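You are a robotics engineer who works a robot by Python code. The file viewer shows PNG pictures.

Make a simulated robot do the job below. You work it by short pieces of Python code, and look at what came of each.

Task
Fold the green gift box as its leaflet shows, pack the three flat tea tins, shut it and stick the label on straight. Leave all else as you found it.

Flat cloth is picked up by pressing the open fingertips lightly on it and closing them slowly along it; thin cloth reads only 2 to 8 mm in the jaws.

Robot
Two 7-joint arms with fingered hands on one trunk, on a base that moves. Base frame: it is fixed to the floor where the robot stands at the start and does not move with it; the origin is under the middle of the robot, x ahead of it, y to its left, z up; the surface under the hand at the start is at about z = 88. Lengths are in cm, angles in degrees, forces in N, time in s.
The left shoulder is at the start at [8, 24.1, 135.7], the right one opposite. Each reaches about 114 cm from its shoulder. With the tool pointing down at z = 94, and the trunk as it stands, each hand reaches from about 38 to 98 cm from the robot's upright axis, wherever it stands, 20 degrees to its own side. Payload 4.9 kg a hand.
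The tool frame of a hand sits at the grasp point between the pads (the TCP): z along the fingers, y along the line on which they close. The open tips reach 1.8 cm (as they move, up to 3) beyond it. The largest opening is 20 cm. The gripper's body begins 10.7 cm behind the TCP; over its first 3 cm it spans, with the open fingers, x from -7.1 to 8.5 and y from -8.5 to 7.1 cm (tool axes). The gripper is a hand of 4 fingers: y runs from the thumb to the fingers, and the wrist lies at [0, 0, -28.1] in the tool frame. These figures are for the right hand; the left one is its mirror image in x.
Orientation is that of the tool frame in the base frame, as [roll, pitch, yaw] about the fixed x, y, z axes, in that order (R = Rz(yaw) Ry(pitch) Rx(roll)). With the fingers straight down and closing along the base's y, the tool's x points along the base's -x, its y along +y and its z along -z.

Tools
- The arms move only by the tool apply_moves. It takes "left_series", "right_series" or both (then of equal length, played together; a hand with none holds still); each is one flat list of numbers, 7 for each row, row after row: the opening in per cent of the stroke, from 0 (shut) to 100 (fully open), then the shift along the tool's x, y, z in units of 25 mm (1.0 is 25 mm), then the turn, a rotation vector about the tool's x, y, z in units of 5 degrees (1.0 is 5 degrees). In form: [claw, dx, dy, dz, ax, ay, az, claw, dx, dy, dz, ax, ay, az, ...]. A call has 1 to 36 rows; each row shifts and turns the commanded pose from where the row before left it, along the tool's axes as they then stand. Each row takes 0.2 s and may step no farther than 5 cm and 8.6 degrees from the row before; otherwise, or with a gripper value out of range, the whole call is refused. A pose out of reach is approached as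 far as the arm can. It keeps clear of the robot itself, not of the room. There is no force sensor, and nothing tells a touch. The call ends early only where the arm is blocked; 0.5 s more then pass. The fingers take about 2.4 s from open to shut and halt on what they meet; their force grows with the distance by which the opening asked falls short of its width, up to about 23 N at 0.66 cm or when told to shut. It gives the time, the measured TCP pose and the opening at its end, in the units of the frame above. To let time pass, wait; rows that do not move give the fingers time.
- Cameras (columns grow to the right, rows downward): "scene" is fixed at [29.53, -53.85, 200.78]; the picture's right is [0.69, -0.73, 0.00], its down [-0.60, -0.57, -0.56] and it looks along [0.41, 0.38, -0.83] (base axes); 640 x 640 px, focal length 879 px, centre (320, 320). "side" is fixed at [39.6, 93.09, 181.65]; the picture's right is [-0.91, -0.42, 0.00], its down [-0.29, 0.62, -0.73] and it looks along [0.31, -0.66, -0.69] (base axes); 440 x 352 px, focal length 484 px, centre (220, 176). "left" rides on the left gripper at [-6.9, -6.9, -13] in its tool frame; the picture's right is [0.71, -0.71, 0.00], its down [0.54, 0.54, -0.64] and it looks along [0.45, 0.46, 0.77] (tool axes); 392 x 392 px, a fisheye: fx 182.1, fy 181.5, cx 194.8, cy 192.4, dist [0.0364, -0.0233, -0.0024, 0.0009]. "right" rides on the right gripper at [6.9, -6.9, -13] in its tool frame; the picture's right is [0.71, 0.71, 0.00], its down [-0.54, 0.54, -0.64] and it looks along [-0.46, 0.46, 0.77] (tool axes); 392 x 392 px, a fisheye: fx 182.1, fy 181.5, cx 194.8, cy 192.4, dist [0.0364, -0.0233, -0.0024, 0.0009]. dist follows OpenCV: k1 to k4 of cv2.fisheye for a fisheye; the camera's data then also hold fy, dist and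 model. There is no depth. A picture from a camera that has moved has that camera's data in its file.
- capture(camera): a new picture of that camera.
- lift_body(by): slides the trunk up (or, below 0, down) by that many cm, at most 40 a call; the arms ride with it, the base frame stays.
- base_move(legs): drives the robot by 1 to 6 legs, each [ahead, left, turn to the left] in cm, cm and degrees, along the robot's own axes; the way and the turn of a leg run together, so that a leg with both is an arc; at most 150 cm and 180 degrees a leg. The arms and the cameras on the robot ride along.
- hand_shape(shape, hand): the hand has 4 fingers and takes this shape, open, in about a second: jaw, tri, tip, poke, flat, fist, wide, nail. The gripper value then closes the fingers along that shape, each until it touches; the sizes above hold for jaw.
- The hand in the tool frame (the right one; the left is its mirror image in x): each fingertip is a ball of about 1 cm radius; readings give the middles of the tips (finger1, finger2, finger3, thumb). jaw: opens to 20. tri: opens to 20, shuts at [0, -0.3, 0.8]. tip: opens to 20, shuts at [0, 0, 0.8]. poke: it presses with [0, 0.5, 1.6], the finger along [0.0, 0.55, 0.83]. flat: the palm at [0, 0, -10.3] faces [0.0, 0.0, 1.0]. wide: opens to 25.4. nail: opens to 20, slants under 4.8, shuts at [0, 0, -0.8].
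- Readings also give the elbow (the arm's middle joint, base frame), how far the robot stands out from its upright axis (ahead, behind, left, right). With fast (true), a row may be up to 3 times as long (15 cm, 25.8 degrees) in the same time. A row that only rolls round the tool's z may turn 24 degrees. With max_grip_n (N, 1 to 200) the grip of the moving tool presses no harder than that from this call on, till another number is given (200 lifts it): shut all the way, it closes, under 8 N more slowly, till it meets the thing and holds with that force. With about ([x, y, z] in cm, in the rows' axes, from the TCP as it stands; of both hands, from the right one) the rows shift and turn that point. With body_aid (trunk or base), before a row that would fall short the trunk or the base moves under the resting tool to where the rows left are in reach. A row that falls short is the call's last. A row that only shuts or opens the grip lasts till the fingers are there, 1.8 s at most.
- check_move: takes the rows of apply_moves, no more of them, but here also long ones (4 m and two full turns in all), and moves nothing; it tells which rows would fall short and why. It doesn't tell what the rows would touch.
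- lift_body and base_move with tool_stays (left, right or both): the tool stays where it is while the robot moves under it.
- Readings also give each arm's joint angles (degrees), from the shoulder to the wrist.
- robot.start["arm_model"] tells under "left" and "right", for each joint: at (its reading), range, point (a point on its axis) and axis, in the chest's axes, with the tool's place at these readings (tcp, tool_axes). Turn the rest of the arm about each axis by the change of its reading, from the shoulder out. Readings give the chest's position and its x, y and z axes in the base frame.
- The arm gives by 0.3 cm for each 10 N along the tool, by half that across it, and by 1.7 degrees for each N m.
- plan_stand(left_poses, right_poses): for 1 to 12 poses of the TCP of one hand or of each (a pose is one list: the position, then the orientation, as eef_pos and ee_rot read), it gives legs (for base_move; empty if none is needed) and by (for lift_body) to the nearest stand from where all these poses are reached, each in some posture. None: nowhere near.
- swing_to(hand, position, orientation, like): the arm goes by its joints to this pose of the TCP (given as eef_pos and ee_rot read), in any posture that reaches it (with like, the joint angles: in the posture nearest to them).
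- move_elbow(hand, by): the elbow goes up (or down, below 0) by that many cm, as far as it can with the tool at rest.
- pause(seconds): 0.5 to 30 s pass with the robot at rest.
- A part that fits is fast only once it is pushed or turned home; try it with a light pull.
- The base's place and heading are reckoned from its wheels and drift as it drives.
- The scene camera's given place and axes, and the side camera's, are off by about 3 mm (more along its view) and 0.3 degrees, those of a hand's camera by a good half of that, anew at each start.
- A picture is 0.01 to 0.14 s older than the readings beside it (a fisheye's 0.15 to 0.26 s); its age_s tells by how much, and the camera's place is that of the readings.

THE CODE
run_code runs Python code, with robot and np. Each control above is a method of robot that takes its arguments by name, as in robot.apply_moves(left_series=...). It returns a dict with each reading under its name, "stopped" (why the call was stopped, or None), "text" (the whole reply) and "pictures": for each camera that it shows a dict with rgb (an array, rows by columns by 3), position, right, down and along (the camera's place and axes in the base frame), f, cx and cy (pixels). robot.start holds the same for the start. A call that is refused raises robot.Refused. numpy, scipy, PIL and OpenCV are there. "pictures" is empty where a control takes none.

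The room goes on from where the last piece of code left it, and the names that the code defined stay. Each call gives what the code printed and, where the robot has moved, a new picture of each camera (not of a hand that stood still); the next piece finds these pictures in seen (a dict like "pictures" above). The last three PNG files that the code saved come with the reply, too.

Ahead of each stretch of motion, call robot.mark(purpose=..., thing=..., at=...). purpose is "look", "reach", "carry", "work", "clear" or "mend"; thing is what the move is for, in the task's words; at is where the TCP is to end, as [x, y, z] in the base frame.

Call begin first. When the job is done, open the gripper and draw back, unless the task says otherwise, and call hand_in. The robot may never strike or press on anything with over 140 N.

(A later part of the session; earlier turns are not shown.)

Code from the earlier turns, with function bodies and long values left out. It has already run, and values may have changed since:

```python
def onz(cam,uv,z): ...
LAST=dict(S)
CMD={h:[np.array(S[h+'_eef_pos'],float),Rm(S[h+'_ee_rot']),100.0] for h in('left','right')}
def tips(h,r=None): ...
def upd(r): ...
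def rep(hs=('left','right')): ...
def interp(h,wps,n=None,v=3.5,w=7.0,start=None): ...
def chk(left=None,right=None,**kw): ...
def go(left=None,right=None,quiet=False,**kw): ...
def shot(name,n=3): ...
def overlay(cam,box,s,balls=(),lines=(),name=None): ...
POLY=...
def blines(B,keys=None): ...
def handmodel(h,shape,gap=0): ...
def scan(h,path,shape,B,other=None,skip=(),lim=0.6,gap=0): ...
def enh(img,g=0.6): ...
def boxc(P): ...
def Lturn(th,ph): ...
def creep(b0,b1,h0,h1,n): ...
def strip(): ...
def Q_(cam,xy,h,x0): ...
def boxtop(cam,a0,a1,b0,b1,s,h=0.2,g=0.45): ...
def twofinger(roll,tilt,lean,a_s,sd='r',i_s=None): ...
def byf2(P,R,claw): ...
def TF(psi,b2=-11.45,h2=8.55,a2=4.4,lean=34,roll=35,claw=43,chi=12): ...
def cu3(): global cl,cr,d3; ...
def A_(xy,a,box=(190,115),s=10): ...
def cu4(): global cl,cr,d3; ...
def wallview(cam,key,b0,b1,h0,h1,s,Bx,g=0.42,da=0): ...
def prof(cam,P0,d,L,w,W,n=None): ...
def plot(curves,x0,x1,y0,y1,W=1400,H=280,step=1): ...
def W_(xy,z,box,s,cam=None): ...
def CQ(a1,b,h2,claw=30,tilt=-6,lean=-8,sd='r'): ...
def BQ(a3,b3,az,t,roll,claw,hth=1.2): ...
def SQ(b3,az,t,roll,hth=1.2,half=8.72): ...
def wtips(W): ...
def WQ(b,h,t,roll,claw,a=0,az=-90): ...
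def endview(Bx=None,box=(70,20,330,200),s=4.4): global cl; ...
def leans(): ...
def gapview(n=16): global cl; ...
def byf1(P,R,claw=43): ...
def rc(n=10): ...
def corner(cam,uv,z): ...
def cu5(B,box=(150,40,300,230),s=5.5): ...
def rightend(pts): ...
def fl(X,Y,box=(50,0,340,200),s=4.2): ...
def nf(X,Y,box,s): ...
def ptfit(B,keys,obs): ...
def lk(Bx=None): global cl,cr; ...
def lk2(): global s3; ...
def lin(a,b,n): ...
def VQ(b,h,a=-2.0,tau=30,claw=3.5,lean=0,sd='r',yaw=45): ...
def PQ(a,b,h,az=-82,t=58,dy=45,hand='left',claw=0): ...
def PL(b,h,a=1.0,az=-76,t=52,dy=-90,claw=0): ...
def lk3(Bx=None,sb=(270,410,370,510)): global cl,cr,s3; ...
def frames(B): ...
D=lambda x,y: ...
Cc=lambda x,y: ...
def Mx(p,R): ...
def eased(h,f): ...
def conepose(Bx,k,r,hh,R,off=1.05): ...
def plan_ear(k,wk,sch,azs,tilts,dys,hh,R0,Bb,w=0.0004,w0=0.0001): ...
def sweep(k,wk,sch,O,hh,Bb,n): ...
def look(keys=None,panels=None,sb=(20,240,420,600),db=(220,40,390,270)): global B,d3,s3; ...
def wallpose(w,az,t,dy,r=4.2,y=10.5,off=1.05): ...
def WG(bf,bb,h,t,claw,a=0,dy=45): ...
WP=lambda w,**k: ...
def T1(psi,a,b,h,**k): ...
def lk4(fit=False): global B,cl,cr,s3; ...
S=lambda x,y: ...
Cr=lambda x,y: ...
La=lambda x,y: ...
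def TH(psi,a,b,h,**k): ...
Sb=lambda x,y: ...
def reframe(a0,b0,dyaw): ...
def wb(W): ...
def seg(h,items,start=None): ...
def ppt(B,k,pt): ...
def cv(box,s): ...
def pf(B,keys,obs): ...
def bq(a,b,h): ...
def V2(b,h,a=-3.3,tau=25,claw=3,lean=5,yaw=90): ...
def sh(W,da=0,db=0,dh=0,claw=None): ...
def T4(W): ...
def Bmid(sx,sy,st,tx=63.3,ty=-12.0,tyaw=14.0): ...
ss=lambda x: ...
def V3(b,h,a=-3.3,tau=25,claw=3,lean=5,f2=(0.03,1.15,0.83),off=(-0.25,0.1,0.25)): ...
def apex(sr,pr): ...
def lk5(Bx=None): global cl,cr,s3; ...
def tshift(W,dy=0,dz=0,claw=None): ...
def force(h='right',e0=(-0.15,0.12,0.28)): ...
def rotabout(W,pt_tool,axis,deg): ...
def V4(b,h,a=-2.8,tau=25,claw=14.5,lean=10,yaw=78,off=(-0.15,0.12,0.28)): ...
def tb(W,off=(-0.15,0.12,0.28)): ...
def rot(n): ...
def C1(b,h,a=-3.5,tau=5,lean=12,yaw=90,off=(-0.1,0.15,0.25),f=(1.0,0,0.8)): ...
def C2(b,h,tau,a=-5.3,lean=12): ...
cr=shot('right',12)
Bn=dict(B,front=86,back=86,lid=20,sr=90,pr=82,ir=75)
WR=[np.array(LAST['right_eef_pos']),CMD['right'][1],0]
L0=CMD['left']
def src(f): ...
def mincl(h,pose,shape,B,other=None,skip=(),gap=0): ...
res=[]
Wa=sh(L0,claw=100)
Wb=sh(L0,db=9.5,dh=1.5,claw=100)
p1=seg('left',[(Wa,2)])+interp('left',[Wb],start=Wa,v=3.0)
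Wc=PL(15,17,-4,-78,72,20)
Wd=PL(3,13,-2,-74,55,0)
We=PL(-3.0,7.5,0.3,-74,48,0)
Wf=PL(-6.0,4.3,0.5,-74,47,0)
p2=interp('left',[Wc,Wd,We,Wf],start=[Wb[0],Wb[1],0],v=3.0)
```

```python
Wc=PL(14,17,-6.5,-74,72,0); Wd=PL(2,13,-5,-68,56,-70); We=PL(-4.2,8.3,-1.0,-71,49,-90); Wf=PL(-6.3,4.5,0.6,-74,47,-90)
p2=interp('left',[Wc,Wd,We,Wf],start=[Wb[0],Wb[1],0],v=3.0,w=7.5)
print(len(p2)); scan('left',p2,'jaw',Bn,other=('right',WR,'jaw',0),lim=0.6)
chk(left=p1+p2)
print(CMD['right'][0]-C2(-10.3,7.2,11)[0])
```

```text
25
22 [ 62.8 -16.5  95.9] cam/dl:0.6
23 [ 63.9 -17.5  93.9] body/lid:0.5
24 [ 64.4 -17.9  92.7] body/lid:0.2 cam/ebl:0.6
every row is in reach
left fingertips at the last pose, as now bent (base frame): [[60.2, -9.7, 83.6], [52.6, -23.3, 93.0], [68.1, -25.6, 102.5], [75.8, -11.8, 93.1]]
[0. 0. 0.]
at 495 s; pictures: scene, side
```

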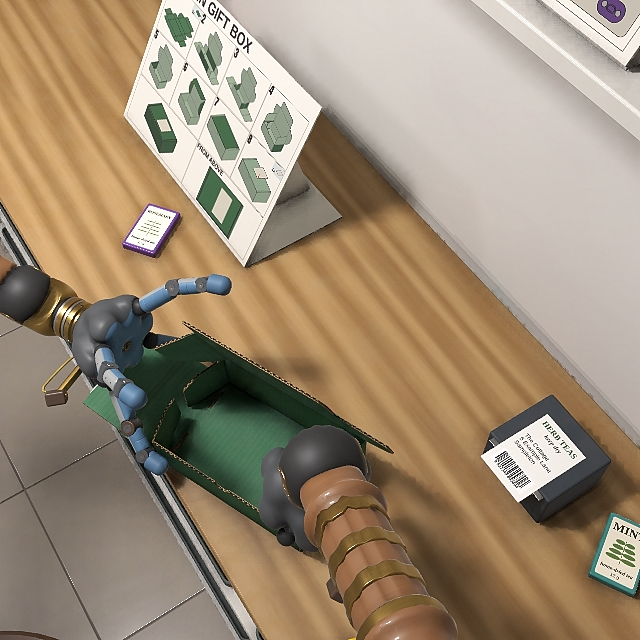

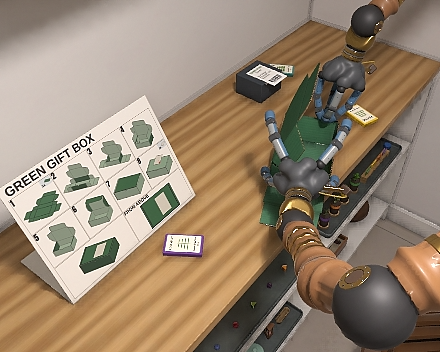

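```python
robot.mark(purpose='work',thing='right inner side panel of the gift box',at=C2(-10.3,6.9,11)[0].round(1).tolist())
go(right=seg('right',[(C2(-10.3,6.9,11),2)]),quiet=True); print(force('right'))
robot.mark(purpose='reach',thing='right inner side panel of the gift box',at=Wf[0].round(1).tolist())
k=14
print([boxc(w[0]).round(1) for w in p2[k-1:k]])
r=go(left=p1+p2[:k],max_grip_n=200)
print(force('right'),[boxc(p).round(1) for p in tips('left')],LAST['left_gripper_opening'] if 'left_gripper_opening' in LAST else [k for k in LAST])
lk5(Bn)
```

```text
[-11.  -9. -54.]
[array([-6.3,  9.3, 15.4])]
t 501.0 stopped None
left wide p [ 54.68  -4.89 103.54] err [-0.16  0.06  0.02] rerr [ 0.29 -0.05 -0.15] gap 17.01 q [54.3, 71.3, -124.8, 126.1, 3.6, -22.1, 20.2] elb [35.05, 56.05, 129.26]
   tips tool [[-8.82, 0.04, 0.82], [-0.01, 8.99, 0.81], [10.14, -0.05, 0.79], [0.07, -9.42, 0.78]]
   tips base [[47.56, -6.54, 98.54], [51.7, -10.93, 109.55], [63.55, -4.36, 108.48], [58.49, 0.16, 96.51]]
[-13.  -8. -53.] [array([-13.8,   9. ,  10.4]), array([-10.5,   3.9,  21.5]), array([ 2.4,  8.3, 20.4]), array([-1.8, 13.6,  8.4])] ['stopped', 'text', 'time_s', 'left_eef_pos', 'left_ee_rot', 'left_finger_gap', 'left_shape', 'left_fingertips', 'left_joint angles', 'left_elbow', 'right_eef_pos', 'right_ee_rot', 'right_finger_gap', 'right_shape', 'right_fingertips', 'right_joint angles', 'right_elbow', 'trunk travel left (down, up)', 'robot x, y, heading', 'stands out', 'chest position', 'chest axes', 'pictures', 'arm_model', "left joints allow a turn about the tool's z of", "right joints allow a turn about the tool's z of"]
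L [[2.38, 8.28, 20.38], [-1.8, 13.62, 8.41]]
R [[-5.31, -10.23, 8.51], [-4.34, -9.53, 8.95], [-3.36, -10.34, 8.85], [-4.39, -11.08, 8.59]]
at 505 s; pictures: scene, left, side, a.png, c.png, b.png
```

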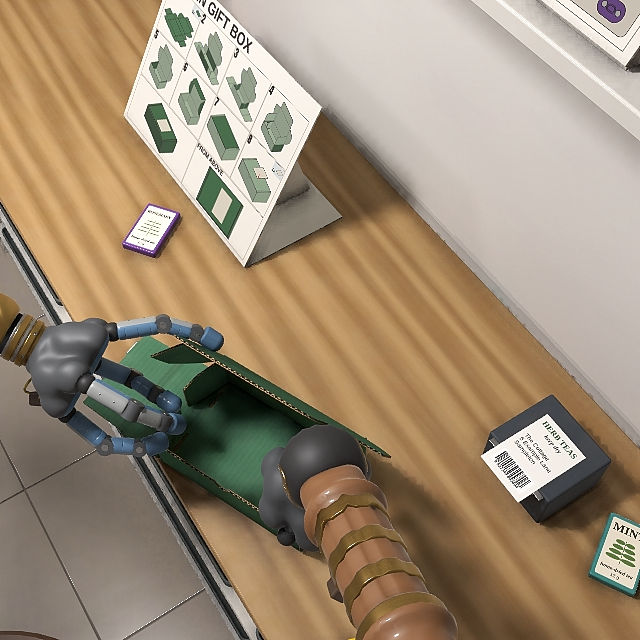

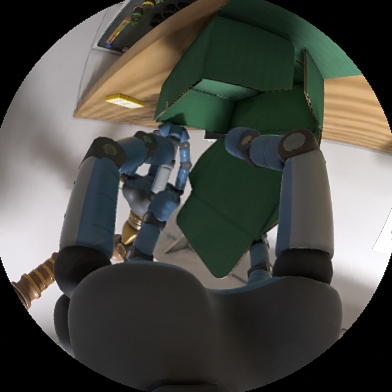

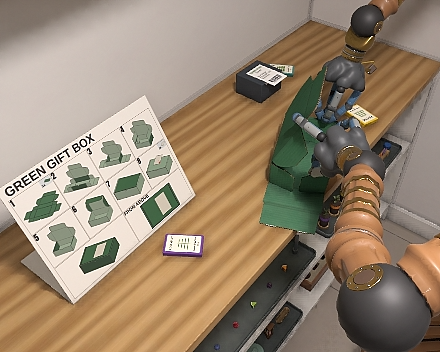

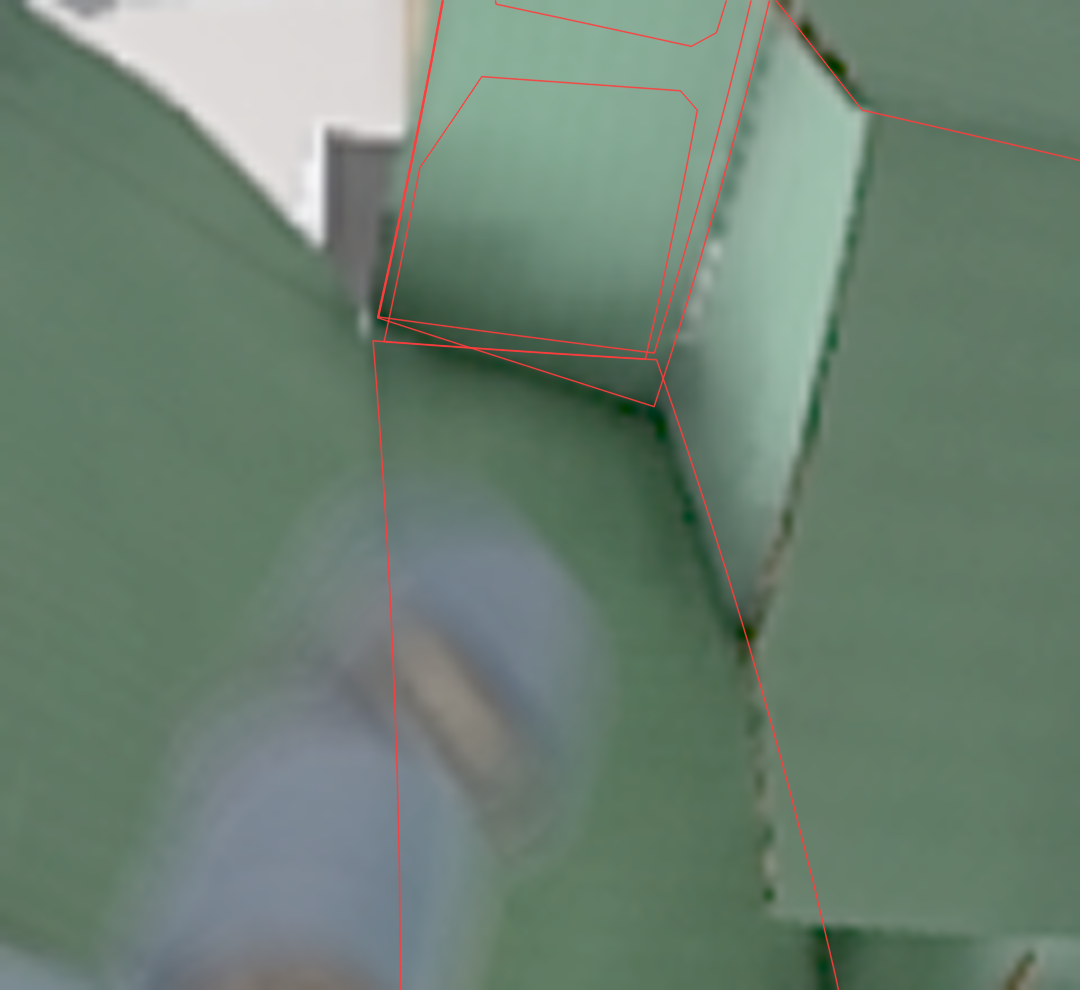

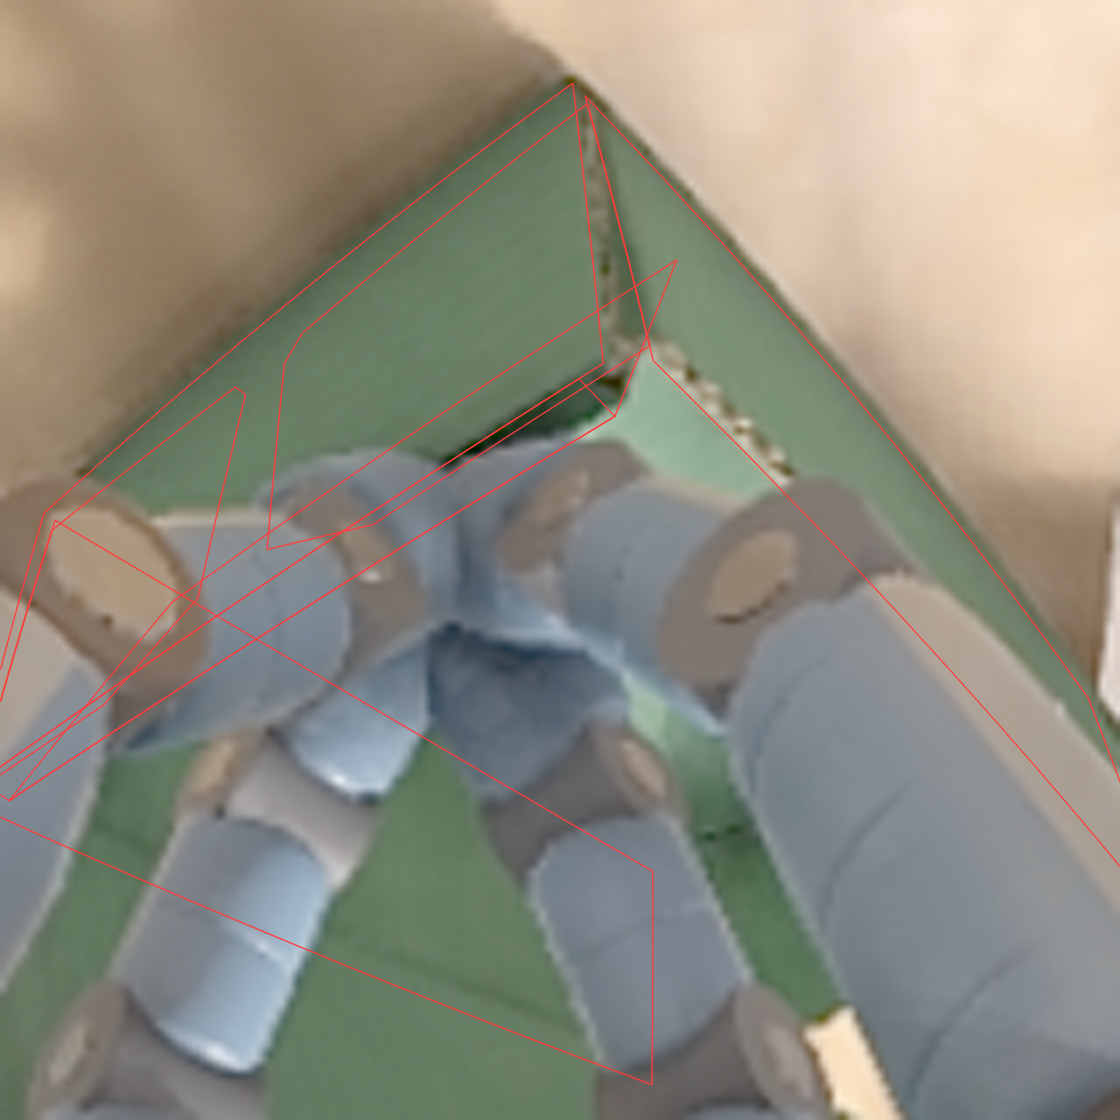

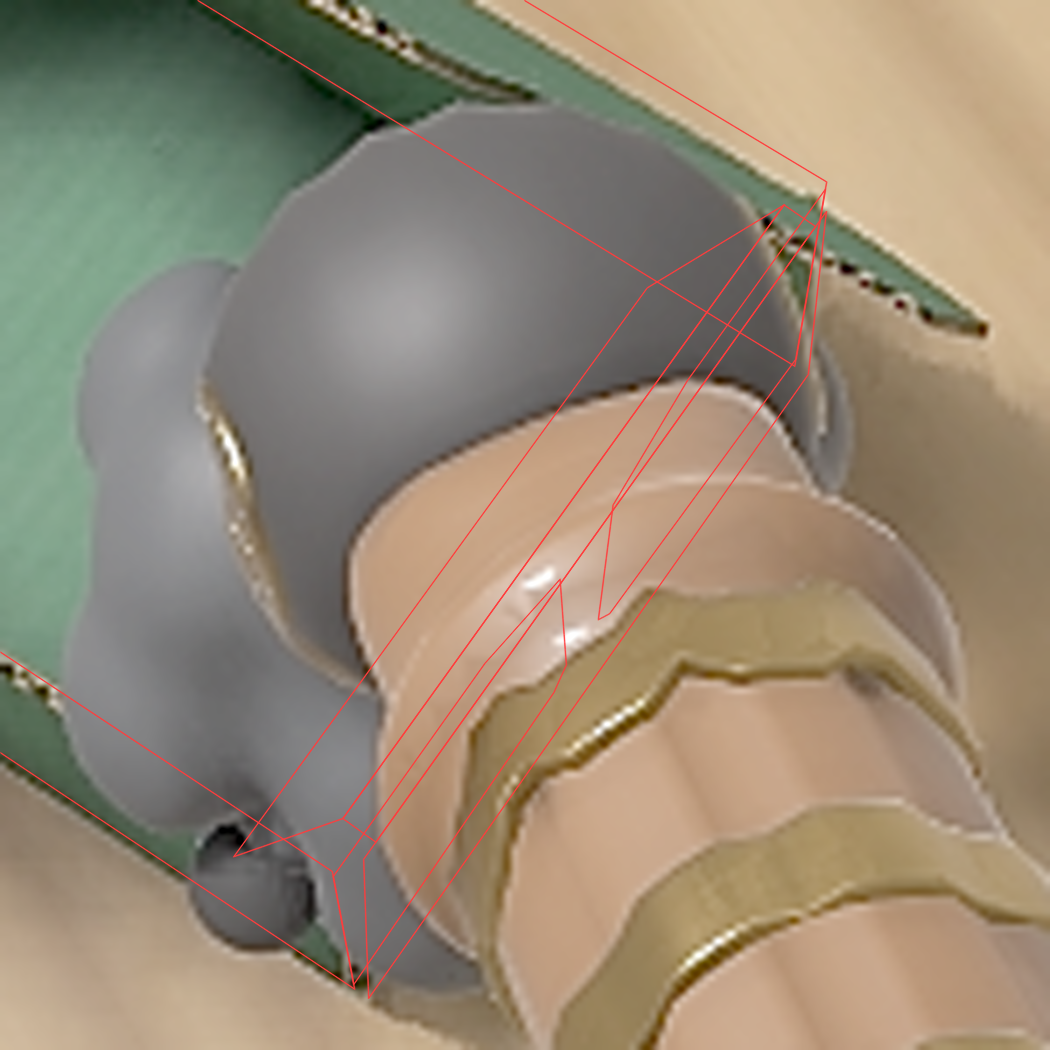

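```python
r=robot.capture(camera='left'); print(r['text'][:1500])
upd(r) if 'left_fingertips' in r else None
print([boxc(p).round(1) for p in tips('left')],LAST['left_finger_gap'],CMD['left'][2])
s3=shot('scene',4)
overlay(dict(s3,rgb=enh(s3['rgb'],0.6)),(20,290,420,560),3,lines=blines(dict(Bn,lid=33),('lid','dl','dr','tuck','front','back')),name='b.png')
```

```text
taken
[array([-13.8,   9. ,  10.4]), array([-10.5,   3.9,  21.5]), array([ 2.4,  8.3, 20.4]), array([-1.8, 13.6,  8.4])] 17.01 0.0
at 507 s; pictures: b.png
```

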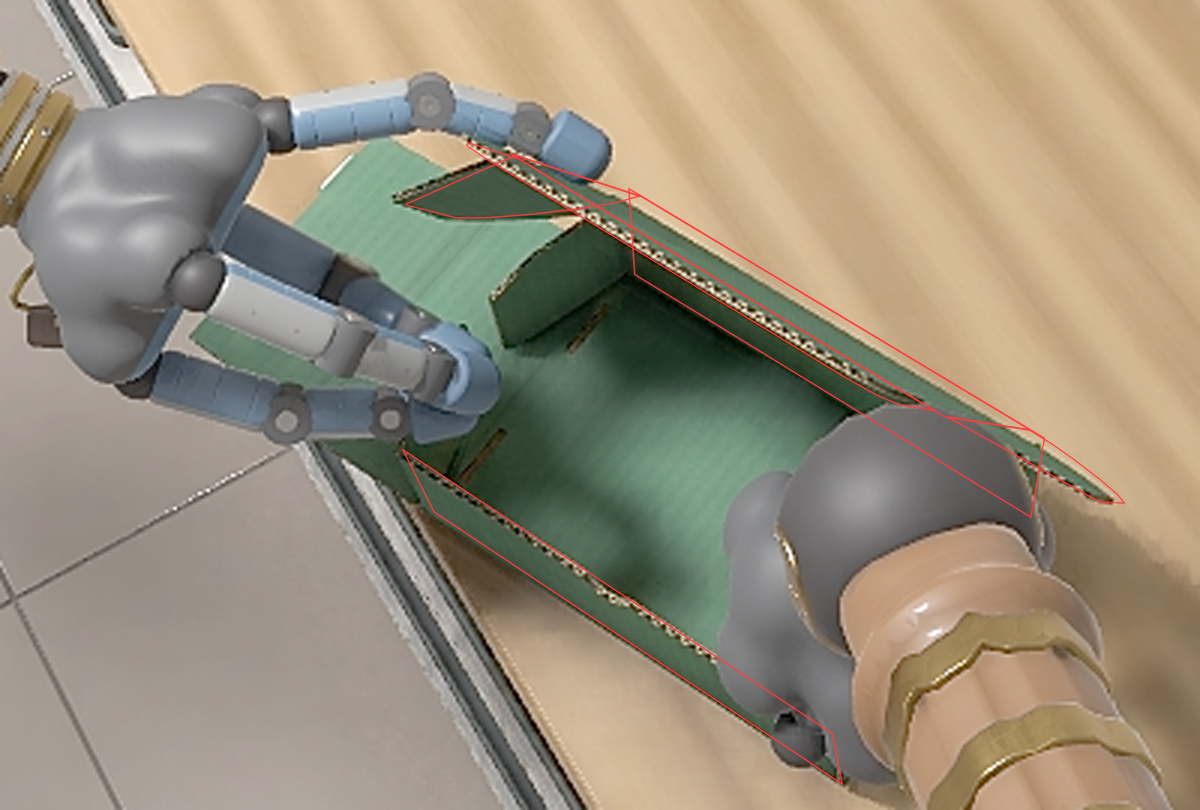

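```python
L1=CMD['left']; Wm=sh(L1,da=2.5,db=11,dh=1.5)
robot.mark(purpose='mend',thing='left finger caught behind the lid of the gift box',at=Wm[0].round(1).tolist())
pm=interp('left',[sh(L1,da=1.8,db=4,dh=0.5),Wm],v=3.8); chk(left=pm)
r=go(left=pm+[Wm]*2)
print(force('right'),[boxc(p).round(1) for p in tips('left')])
```

```text
every row is in reach
left fingertips at the last pose, as now bent (base frame): [[54.8, 5.3, 104.2], [55.6, 5.0, 105.4], [64.0, 6.7, 109.9], [56.0, 6.2, 104.0]]
t 510.3 stopped None
left wide p [ 55.36   6.41 105.02] err [0.02 0.09 0.  ] rerr [ 0.19  0.04 -0.  ] gap 0.87 q [65.9, 80.7, -127.9, 127.3, 5.0, -8.6, 19.4] elb [28.91, 62.73, 136.35]
   tips tool [[-1.12, 0.27, 1.1], [0.48, 0.74, 0.92], [5.41, -0.02, 0.78], [-0.05, -0.9, 0.96]]
   tips base [[54.75, 5.25, 104.11], [55.86, 5.29, 105.37], [60.24, 6.42, 107.49], [56.03, 6.18, 103.91]]
[-11. -15. -56.] [array([-4.6, 19.3, 16. ]), array([-3.5, 19.1, 17.3]), array([ 1. , 19.5, 19.4]), array([-3.2, 20. , 15.8])]
at 510 s; pictures: scene, left, side
```

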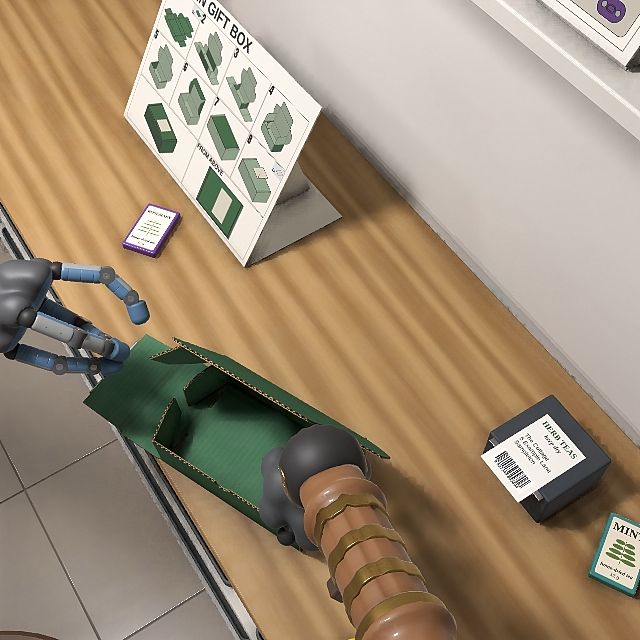

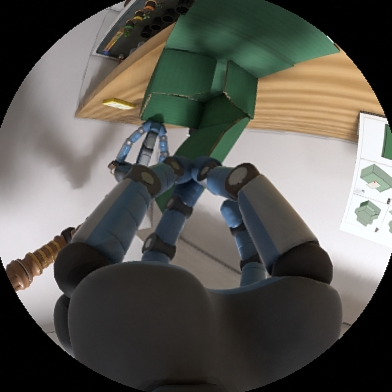

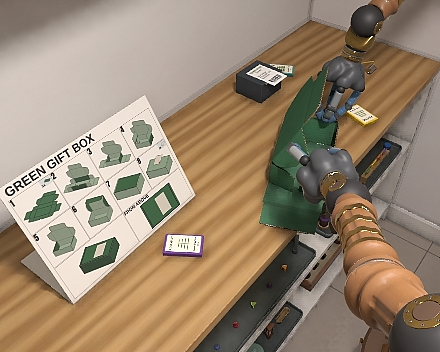

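```python
r=upd(robot.apply_moves(left_series=[0,0,0,0,0,0,0]*4)); rep(['left'])
s3=shot('scene',5); sd=shot('side',5); cl=shot('left',5)
Bn2=dict(Bn,lid=31)
overlay(dict(s3,rgb=enh(s3['rgb'],0.6)),(20,290,420,560),3,lines=blines(Bn2,('lid','dl','dr','tuck','front','back','efl','ebl')),name='b.png')
overlay(dict(cl,rgb=enh(cl['rgb'],0.5)),(120,30,290,200),6,lines=blines(Bn2,('lid','dl','dr','tuck','front','back','efl','ebl','ir')),name='a.png')
print(force('right'))
```

```text
t 512.2 stopped None
left wide p [ 55.33   6.13 105.17] err [-0.01 -0.19  0.15] rerr [ 0.19  0.04 -0.  ] gap 0.0 q [65.8, 80.7, -127.9, 127.4, 5.0, -8.8, 19.5] elb [28.74, 62.54, 136.13]
   tips tool [[-1.12, 0.27, 1.1], [0.48, 0.74, 0.92], [2.6, -0.12, 0.86], [-0.05, -0.9, 0.96]]
   tips base [[54.72, 4.97, 104.26], [55.83, 5.01, 105.52], [57.91, 5.82, 106.05], [56.0, 5.9, 104.06]]
[-12. -15. -56.]
at 512 s; pictures: scene, left, side, b.png, a.png
```

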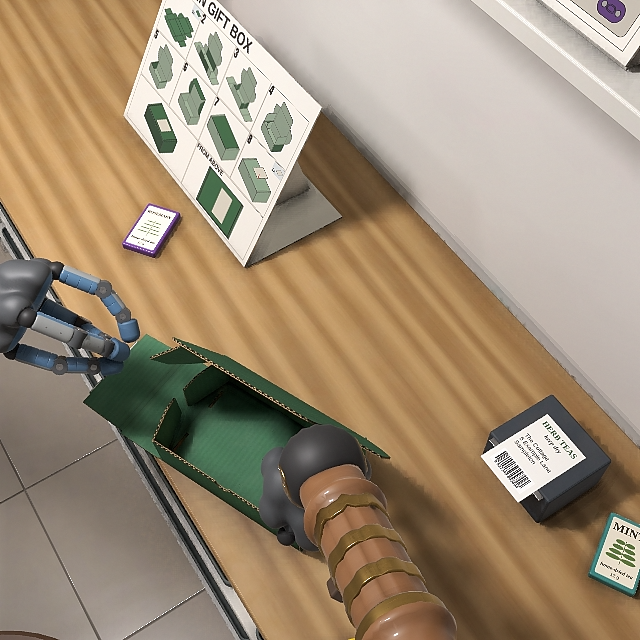

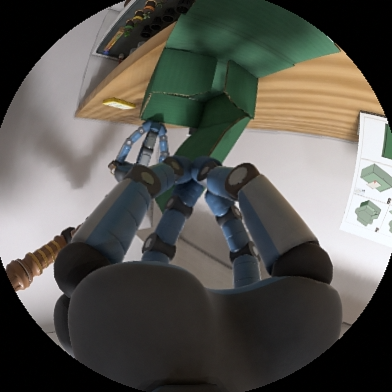

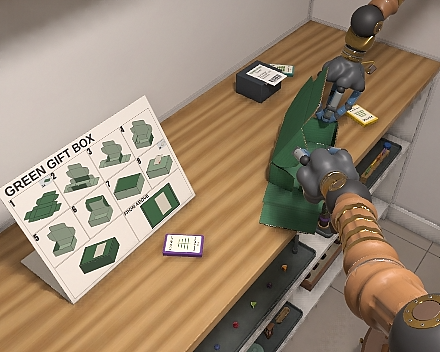

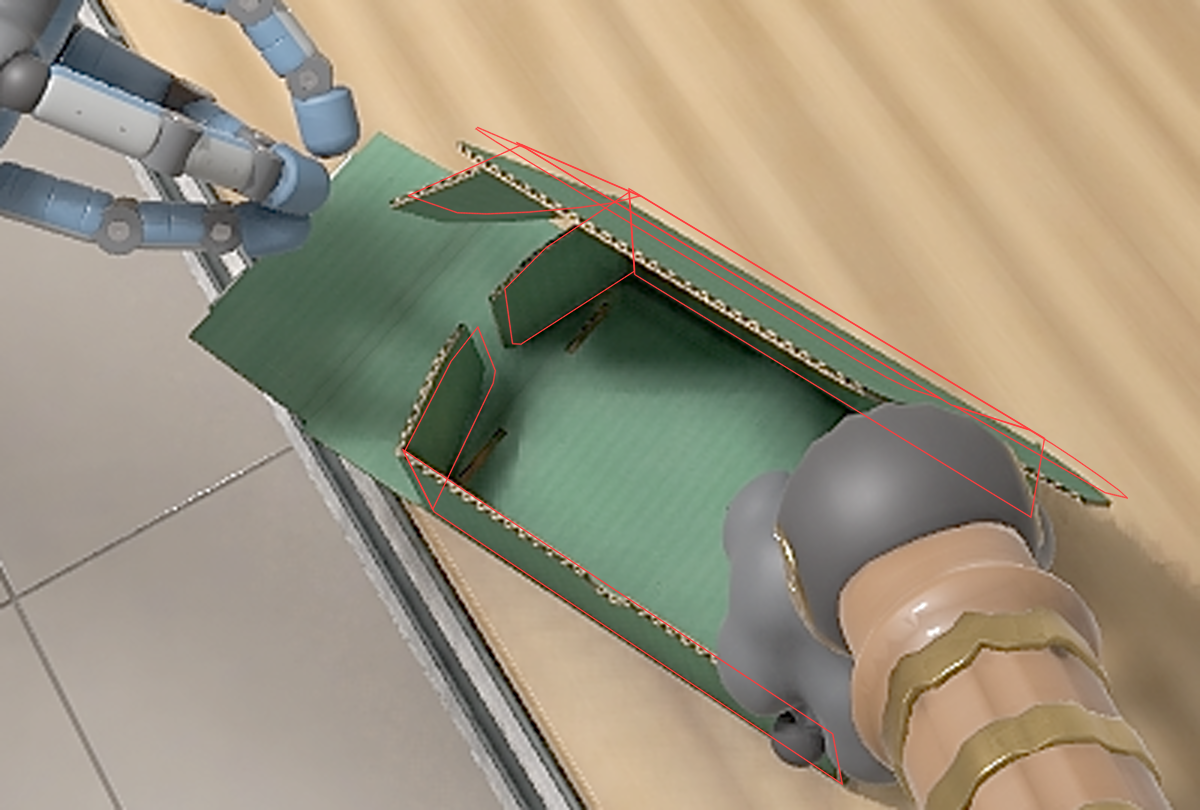

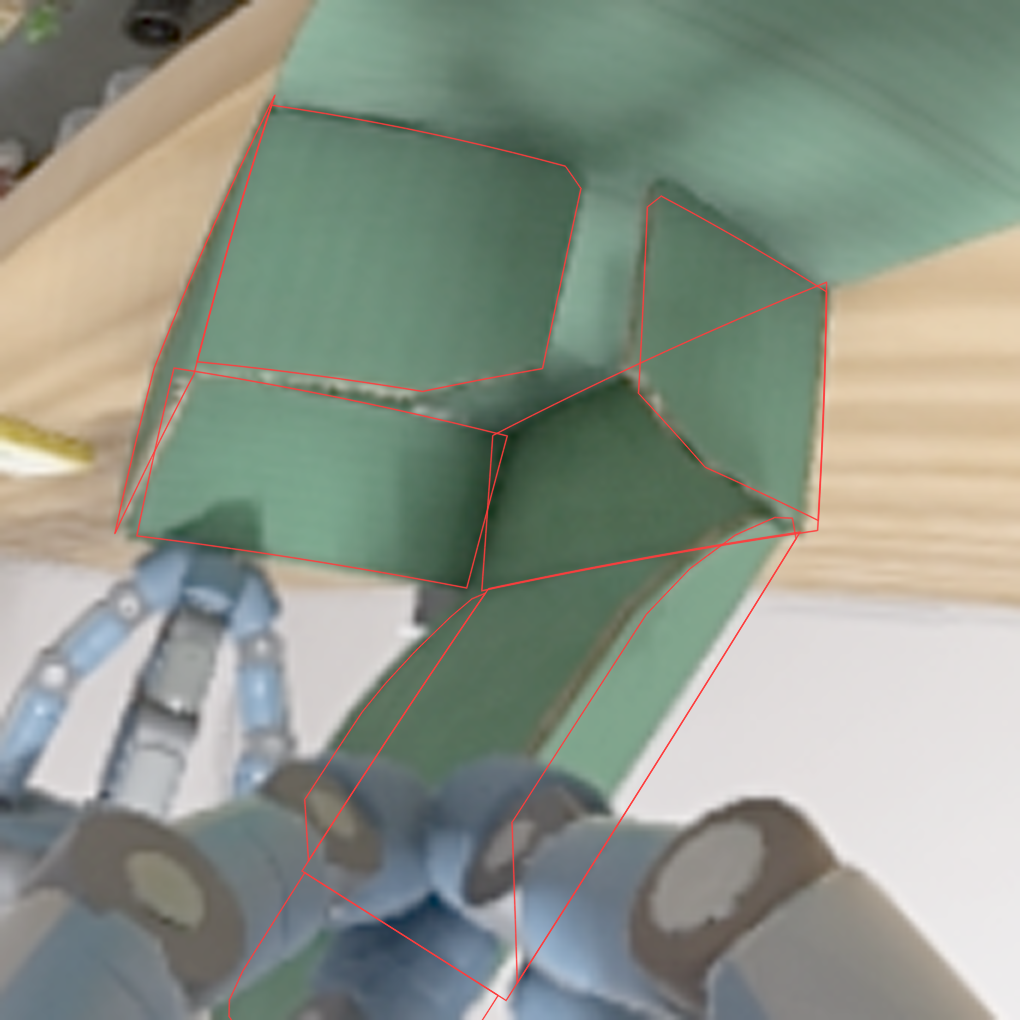

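```python
Bn2=dict(Bn,back=87,lid=35,efl=70)
overlay(dict(s3,rgb=enh(s3['rgb'],0.6)),(20,290,420,560),3,lines=blines(Bn2,('lid','dl','dr','tuck','front','back','efl','ebl')),name='b.png')
WR=[np.array(LAST['right_eef_pos']),CMD['right'][1],0]
print([boxc(p).round(1).tolist() for p in blines(Bn2,['dl'])[0]])
W1=PL(13,17,-9,-66,66,-45); W2=PL(1,14,-7,-55,54,-80); W3=PL(-4.5,9,-2.0,-56,48,-90); W4=PL(-6.0,6.5,0.0,-64,47,-90); Wf=PL(-6.3,4.5,0.6,-73,47,-90)
p2=interp('left',[W1,W2,W3,W4,Wf],v=3.0,w=7.0)
print(len(p2)); scan('left',p2,'jaw',Bn2,other=('right',WR,'jaw',0),lim=0.6)
print('--- lid pushed back'); scan('left',p2[-6:],'jaw',dict(Bn2,lid=19),other=('right',WR,'jaw',0),lim=0.6)
r=chk(left=p2)
```

```text
[[0.5, 10.9, 19.6], [-1.9, 15.5, 15.1], [0.8, 15.4, 10.7], [2.1, 14.9, 9.6], [3.9, 14.0, 8.4], [5.9, 12.6, 7.5], [7.2, 11.7, 7.2], [8.1, 10.8, 7.5], [0.5, 10.9, 19.6]]
16
11 [ 60.1 -16.1  98.1] body/tuck:0.6
12 [ 62.  -17.1  96.5] body/lid:-0.4 body/tuck:-0.4
13 [ 63.6 -17.8  94.7] body/lid:-1.7 body/tuck:-1.5
14 [ 64.3 -17.9  93.3] th/lid:0.4 body/lid:-2.4 body/tuck:-0.7 neck/tuck:0.3 wrist/tuck:-0.1
15 [ 64.4 -17.9  92.7] th/lid:0.2 body/lid:-2.3 neck/lid:0.3 body/tuck:-0.3 neck/tuck:-0.2 wrist/tuck:-0.6 cam/dl:0.5
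--- lid pushed back
5 [ 64.4 -17.9  92.7] body/lid:0.3
every row is in reach
left fingertips at the last pose, as now bent (base frame): [[64.0, -18.1, 91.2], [64.1, -19.2, 92.5], [65.4, -20.1, 94.0], [65.4, -18.2, 92.0]]
at 512 s; pictures: scene, side, b.png
```

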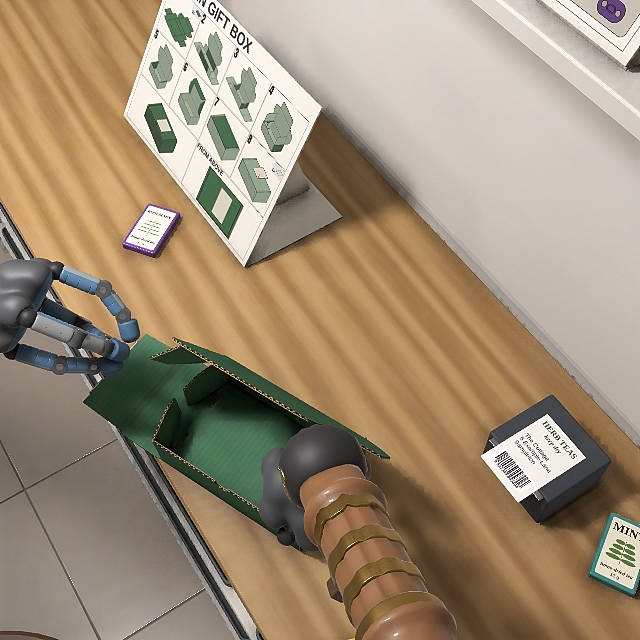

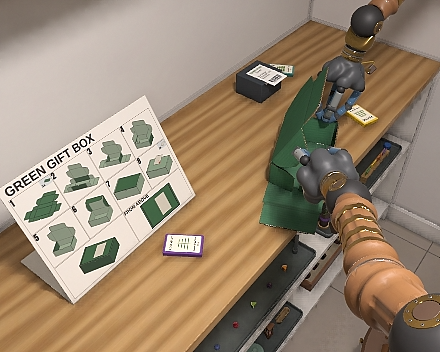

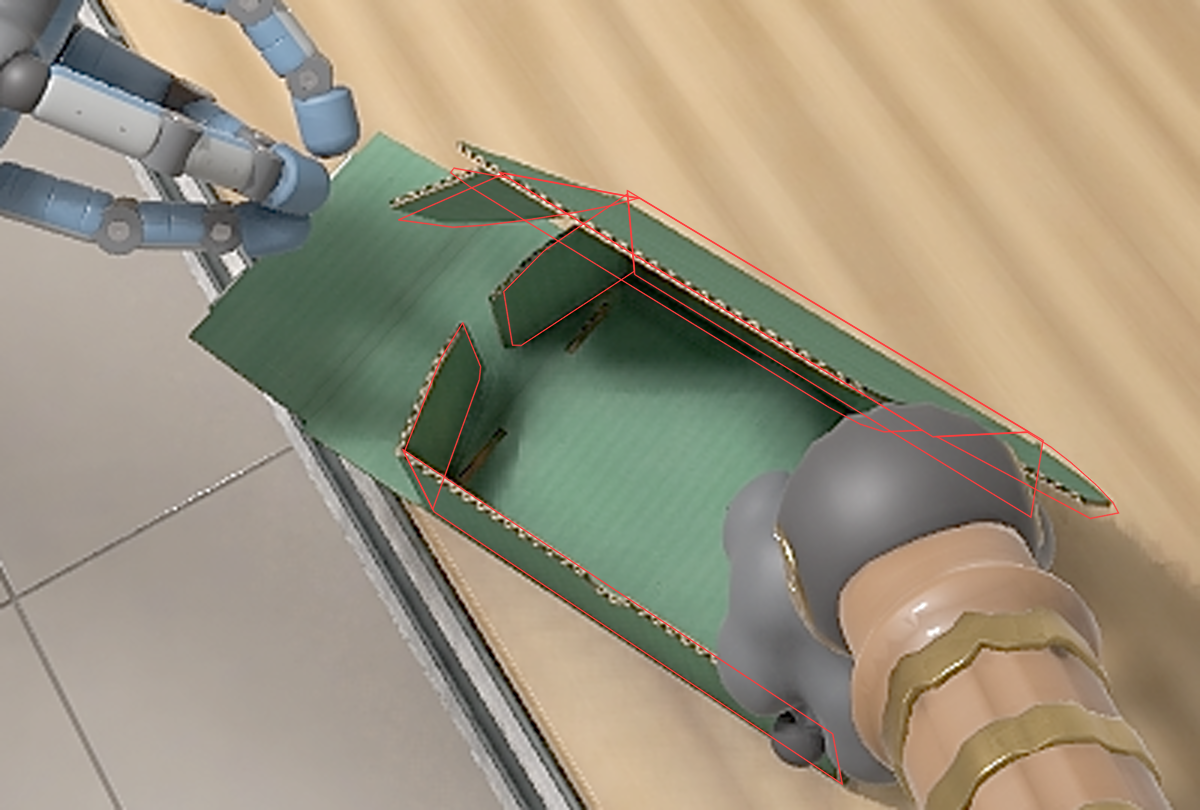

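```python
robot.mark(purpose='reach',thing='right inner side panel of the gift box',at=Wf[0].round(1).tolist())
r=go(left=p2)
print(force('right'),force('left',(0,0,0.1)),[boxc(p).round(2) for p in tips('left')])
Bn=dict(Bn2,lid=19)
def lk6(Bx,boxa=(110,20,290,200)):
    global s3,cl,cr
    s3=shot('scene',5); cl=shot('left',8); cr=shot('right',6)
    print('L',[boxc(p).round(2).tolist() for p in tips('left')])
    print('R',[boxc(p).round(2).tolist() for p in tips('right')])
    ks=('sr','pr','ir','front','back','efr','ebr')
    overlay(dict(cl,rgb=enh(cl['rgb'],0.42)),boxa,6,lines=blines(Bx,ks),name='a.png')
    overlay(dict(cr,rgb=enh(cr['rgb'],0.45)),(130,90,290,250),7,lines=blines(Bx,ks),name='c.png')
lk6(Bn)
```

```text
t 516.5 stopped None
left wide p [ 64.34 -17.96  92.61] err [-0.07 -0.02 -0.1 ] rerr [0.33 0.02 0.1 ] gap 0.0 q [17.3, 80.4, -126.7, 98.7, 13.8, -23.3, -14.5] elb [50.57, 33.87, 135.79]
   tips tool [[-1.09, 0.32, 1.03], [0.28, 0.63, 0.79], [1.24, -0.18, 0.98], [0.04, -0.74, 0.9]]
   tips base [[64.06, -18.11, 91.11], [64.13, -18.93, 92.27], [65.22, -19.27, 92.84], [65.31, -18.23, 92.02]]
[-13. -12. -55.] [ 5. -2. 11.] [array([ 0.43, -5.34,  3.01]), array([ 0.35, -6.16,  4.17]), array([ 1.36, -6.69,  4.74]), array([ 1.64, -5.68,  3.92])]
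L [[0.43, -5.34, 3.01], [0.35, -6.16, 4.17], [1.36, -6.69, 4.74], [1.64, -5.68, 3.92]]
R [[-5.32, -10.18, 8.58], [-4.33, -9.36, 9.0], [-3.37, -10.29, 8.93], [-4.4, -11.02, 8.66]]
at 517 s; pictures: scene, left, side, a.png, c.png
```

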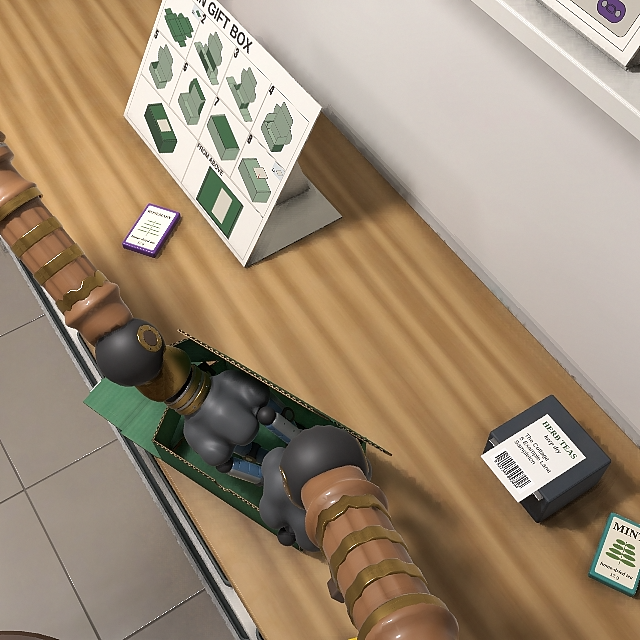

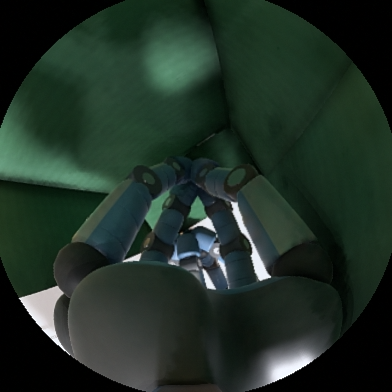

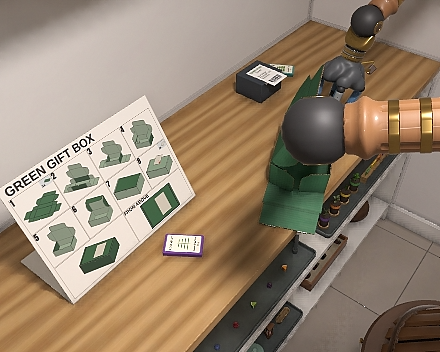

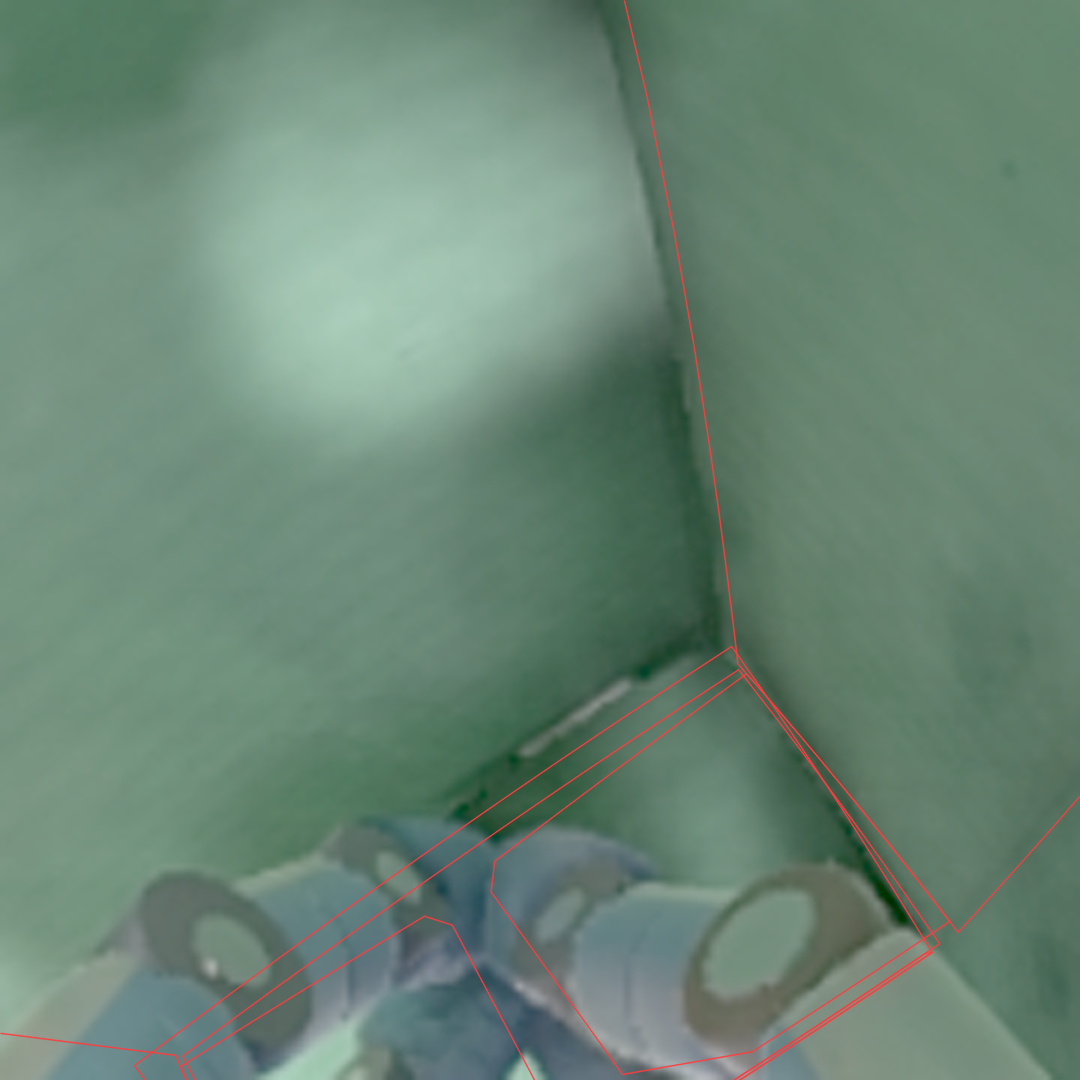

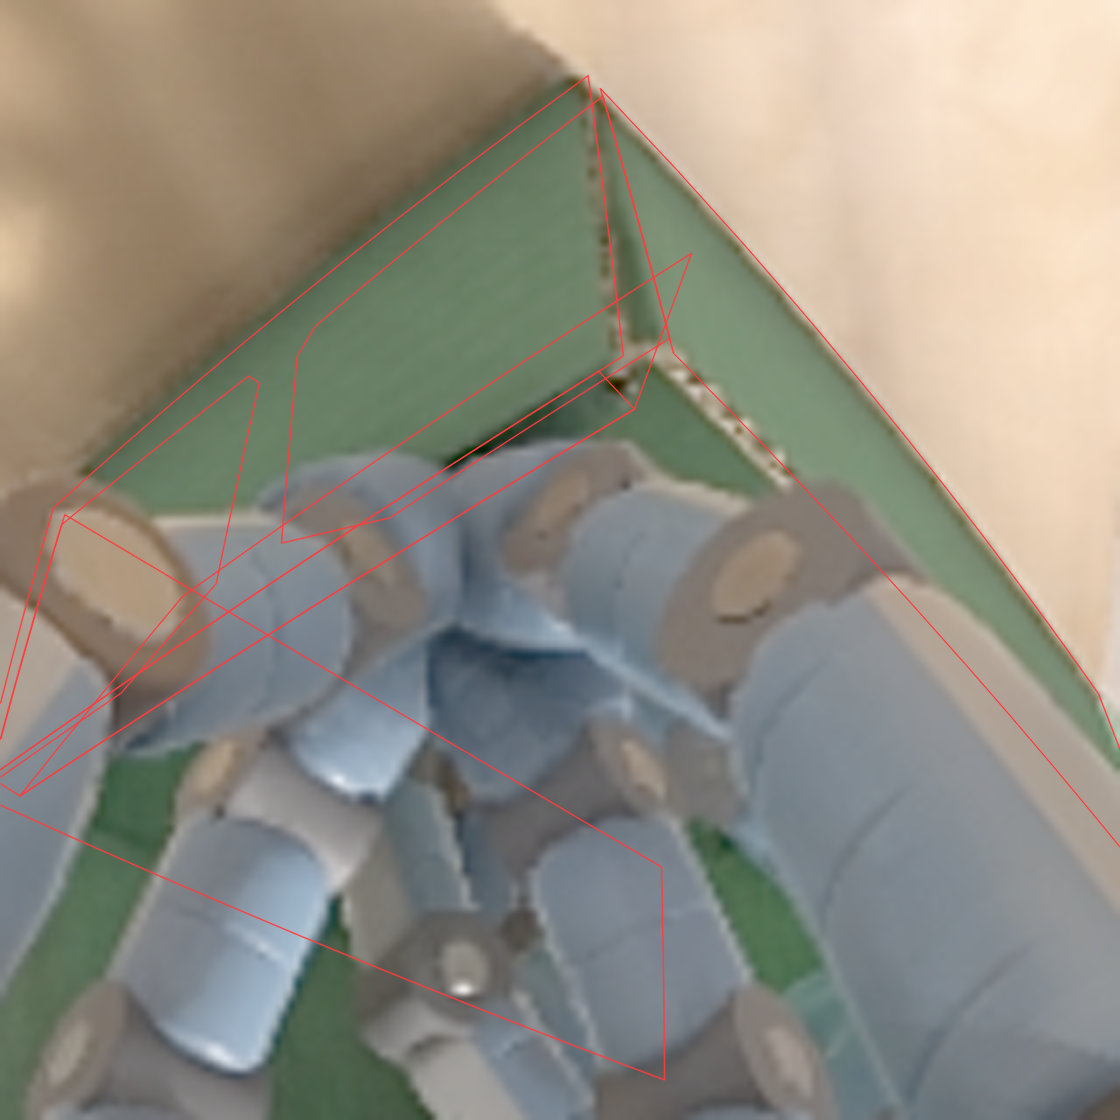

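```python
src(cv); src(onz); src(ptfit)
c=cv((110,20,290,200),6)
for uv in [(525,755),(628,685),(712,645)]:
    for h in (0.1,0.3,0.5):
        print(uv,h,boxc(onz(cl,c(*uv),88.1+h)).round(2))
print(boxc(cl['position']))
```

```text
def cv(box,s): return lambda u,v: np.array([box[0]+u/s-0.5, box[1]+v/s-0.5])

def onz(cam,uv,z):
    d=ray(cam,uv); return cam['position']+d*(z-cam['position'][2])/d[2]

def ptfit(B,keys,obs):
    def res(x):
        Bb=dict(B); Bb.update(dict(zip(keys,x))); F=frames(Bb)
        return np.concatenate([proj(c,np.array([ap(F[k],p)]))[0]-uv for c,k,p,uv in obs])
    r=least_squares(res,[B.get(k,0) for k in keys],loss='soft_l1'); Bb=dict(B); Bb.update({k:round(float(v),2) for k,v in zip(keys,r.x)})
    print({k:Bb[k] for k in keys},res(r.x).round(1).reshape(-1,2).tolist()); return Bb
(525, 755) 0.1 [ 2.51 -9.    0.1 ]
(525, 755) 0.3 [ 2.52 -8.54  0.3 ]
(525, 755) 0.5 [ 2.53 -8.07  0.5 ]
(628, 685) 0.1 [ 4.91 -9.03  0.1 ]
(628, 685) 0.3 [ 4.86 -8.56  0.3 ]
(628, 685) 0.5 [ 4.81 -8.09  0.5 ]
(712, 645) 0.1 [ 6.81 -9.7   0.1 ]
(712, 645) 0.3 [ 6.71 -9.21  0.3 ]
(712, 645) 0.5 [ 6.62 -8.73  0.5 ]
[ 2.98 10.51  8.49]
at 517 s; pictures: none, as the robot has not moved
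```

```python
PLf=lambda b,h=3.5,a=0.6: PL(b,h,a,-73,47,-90)
robot.mark(purpose='work',thing='right inner side panel of the gift box',at=PLf(-9.7)[0].round(1).tolist())
pl=seg('left',[(PLf(-8.2),4),(PLf(-9.2),4)]); pr_=seg('right',[(C2(-10.3,7.65,11),4)])
go(left=pl,right=pr_,quiet=True)
print(force('right'),force('left',(-0.07,-0.02,-0.1)))
lk6(Bn)
```

```text
[-13.  16. -28.] [-11. -11.  -4.]
L [[0.57, -7.99, 2.16], [0.5, -8.81, 3.32], [1.5, -9.17, 3.9], [1.78, -8.32, 3.07]]
R [[-5.25, -10.54, 8.61], [-4.3, -9.92, 8.95], [-3.3, -10.65, 8.96], [-4.33, -11.38, 8.69]]
at 519 s; pictures: scene, left, side, a.png, c.png
```

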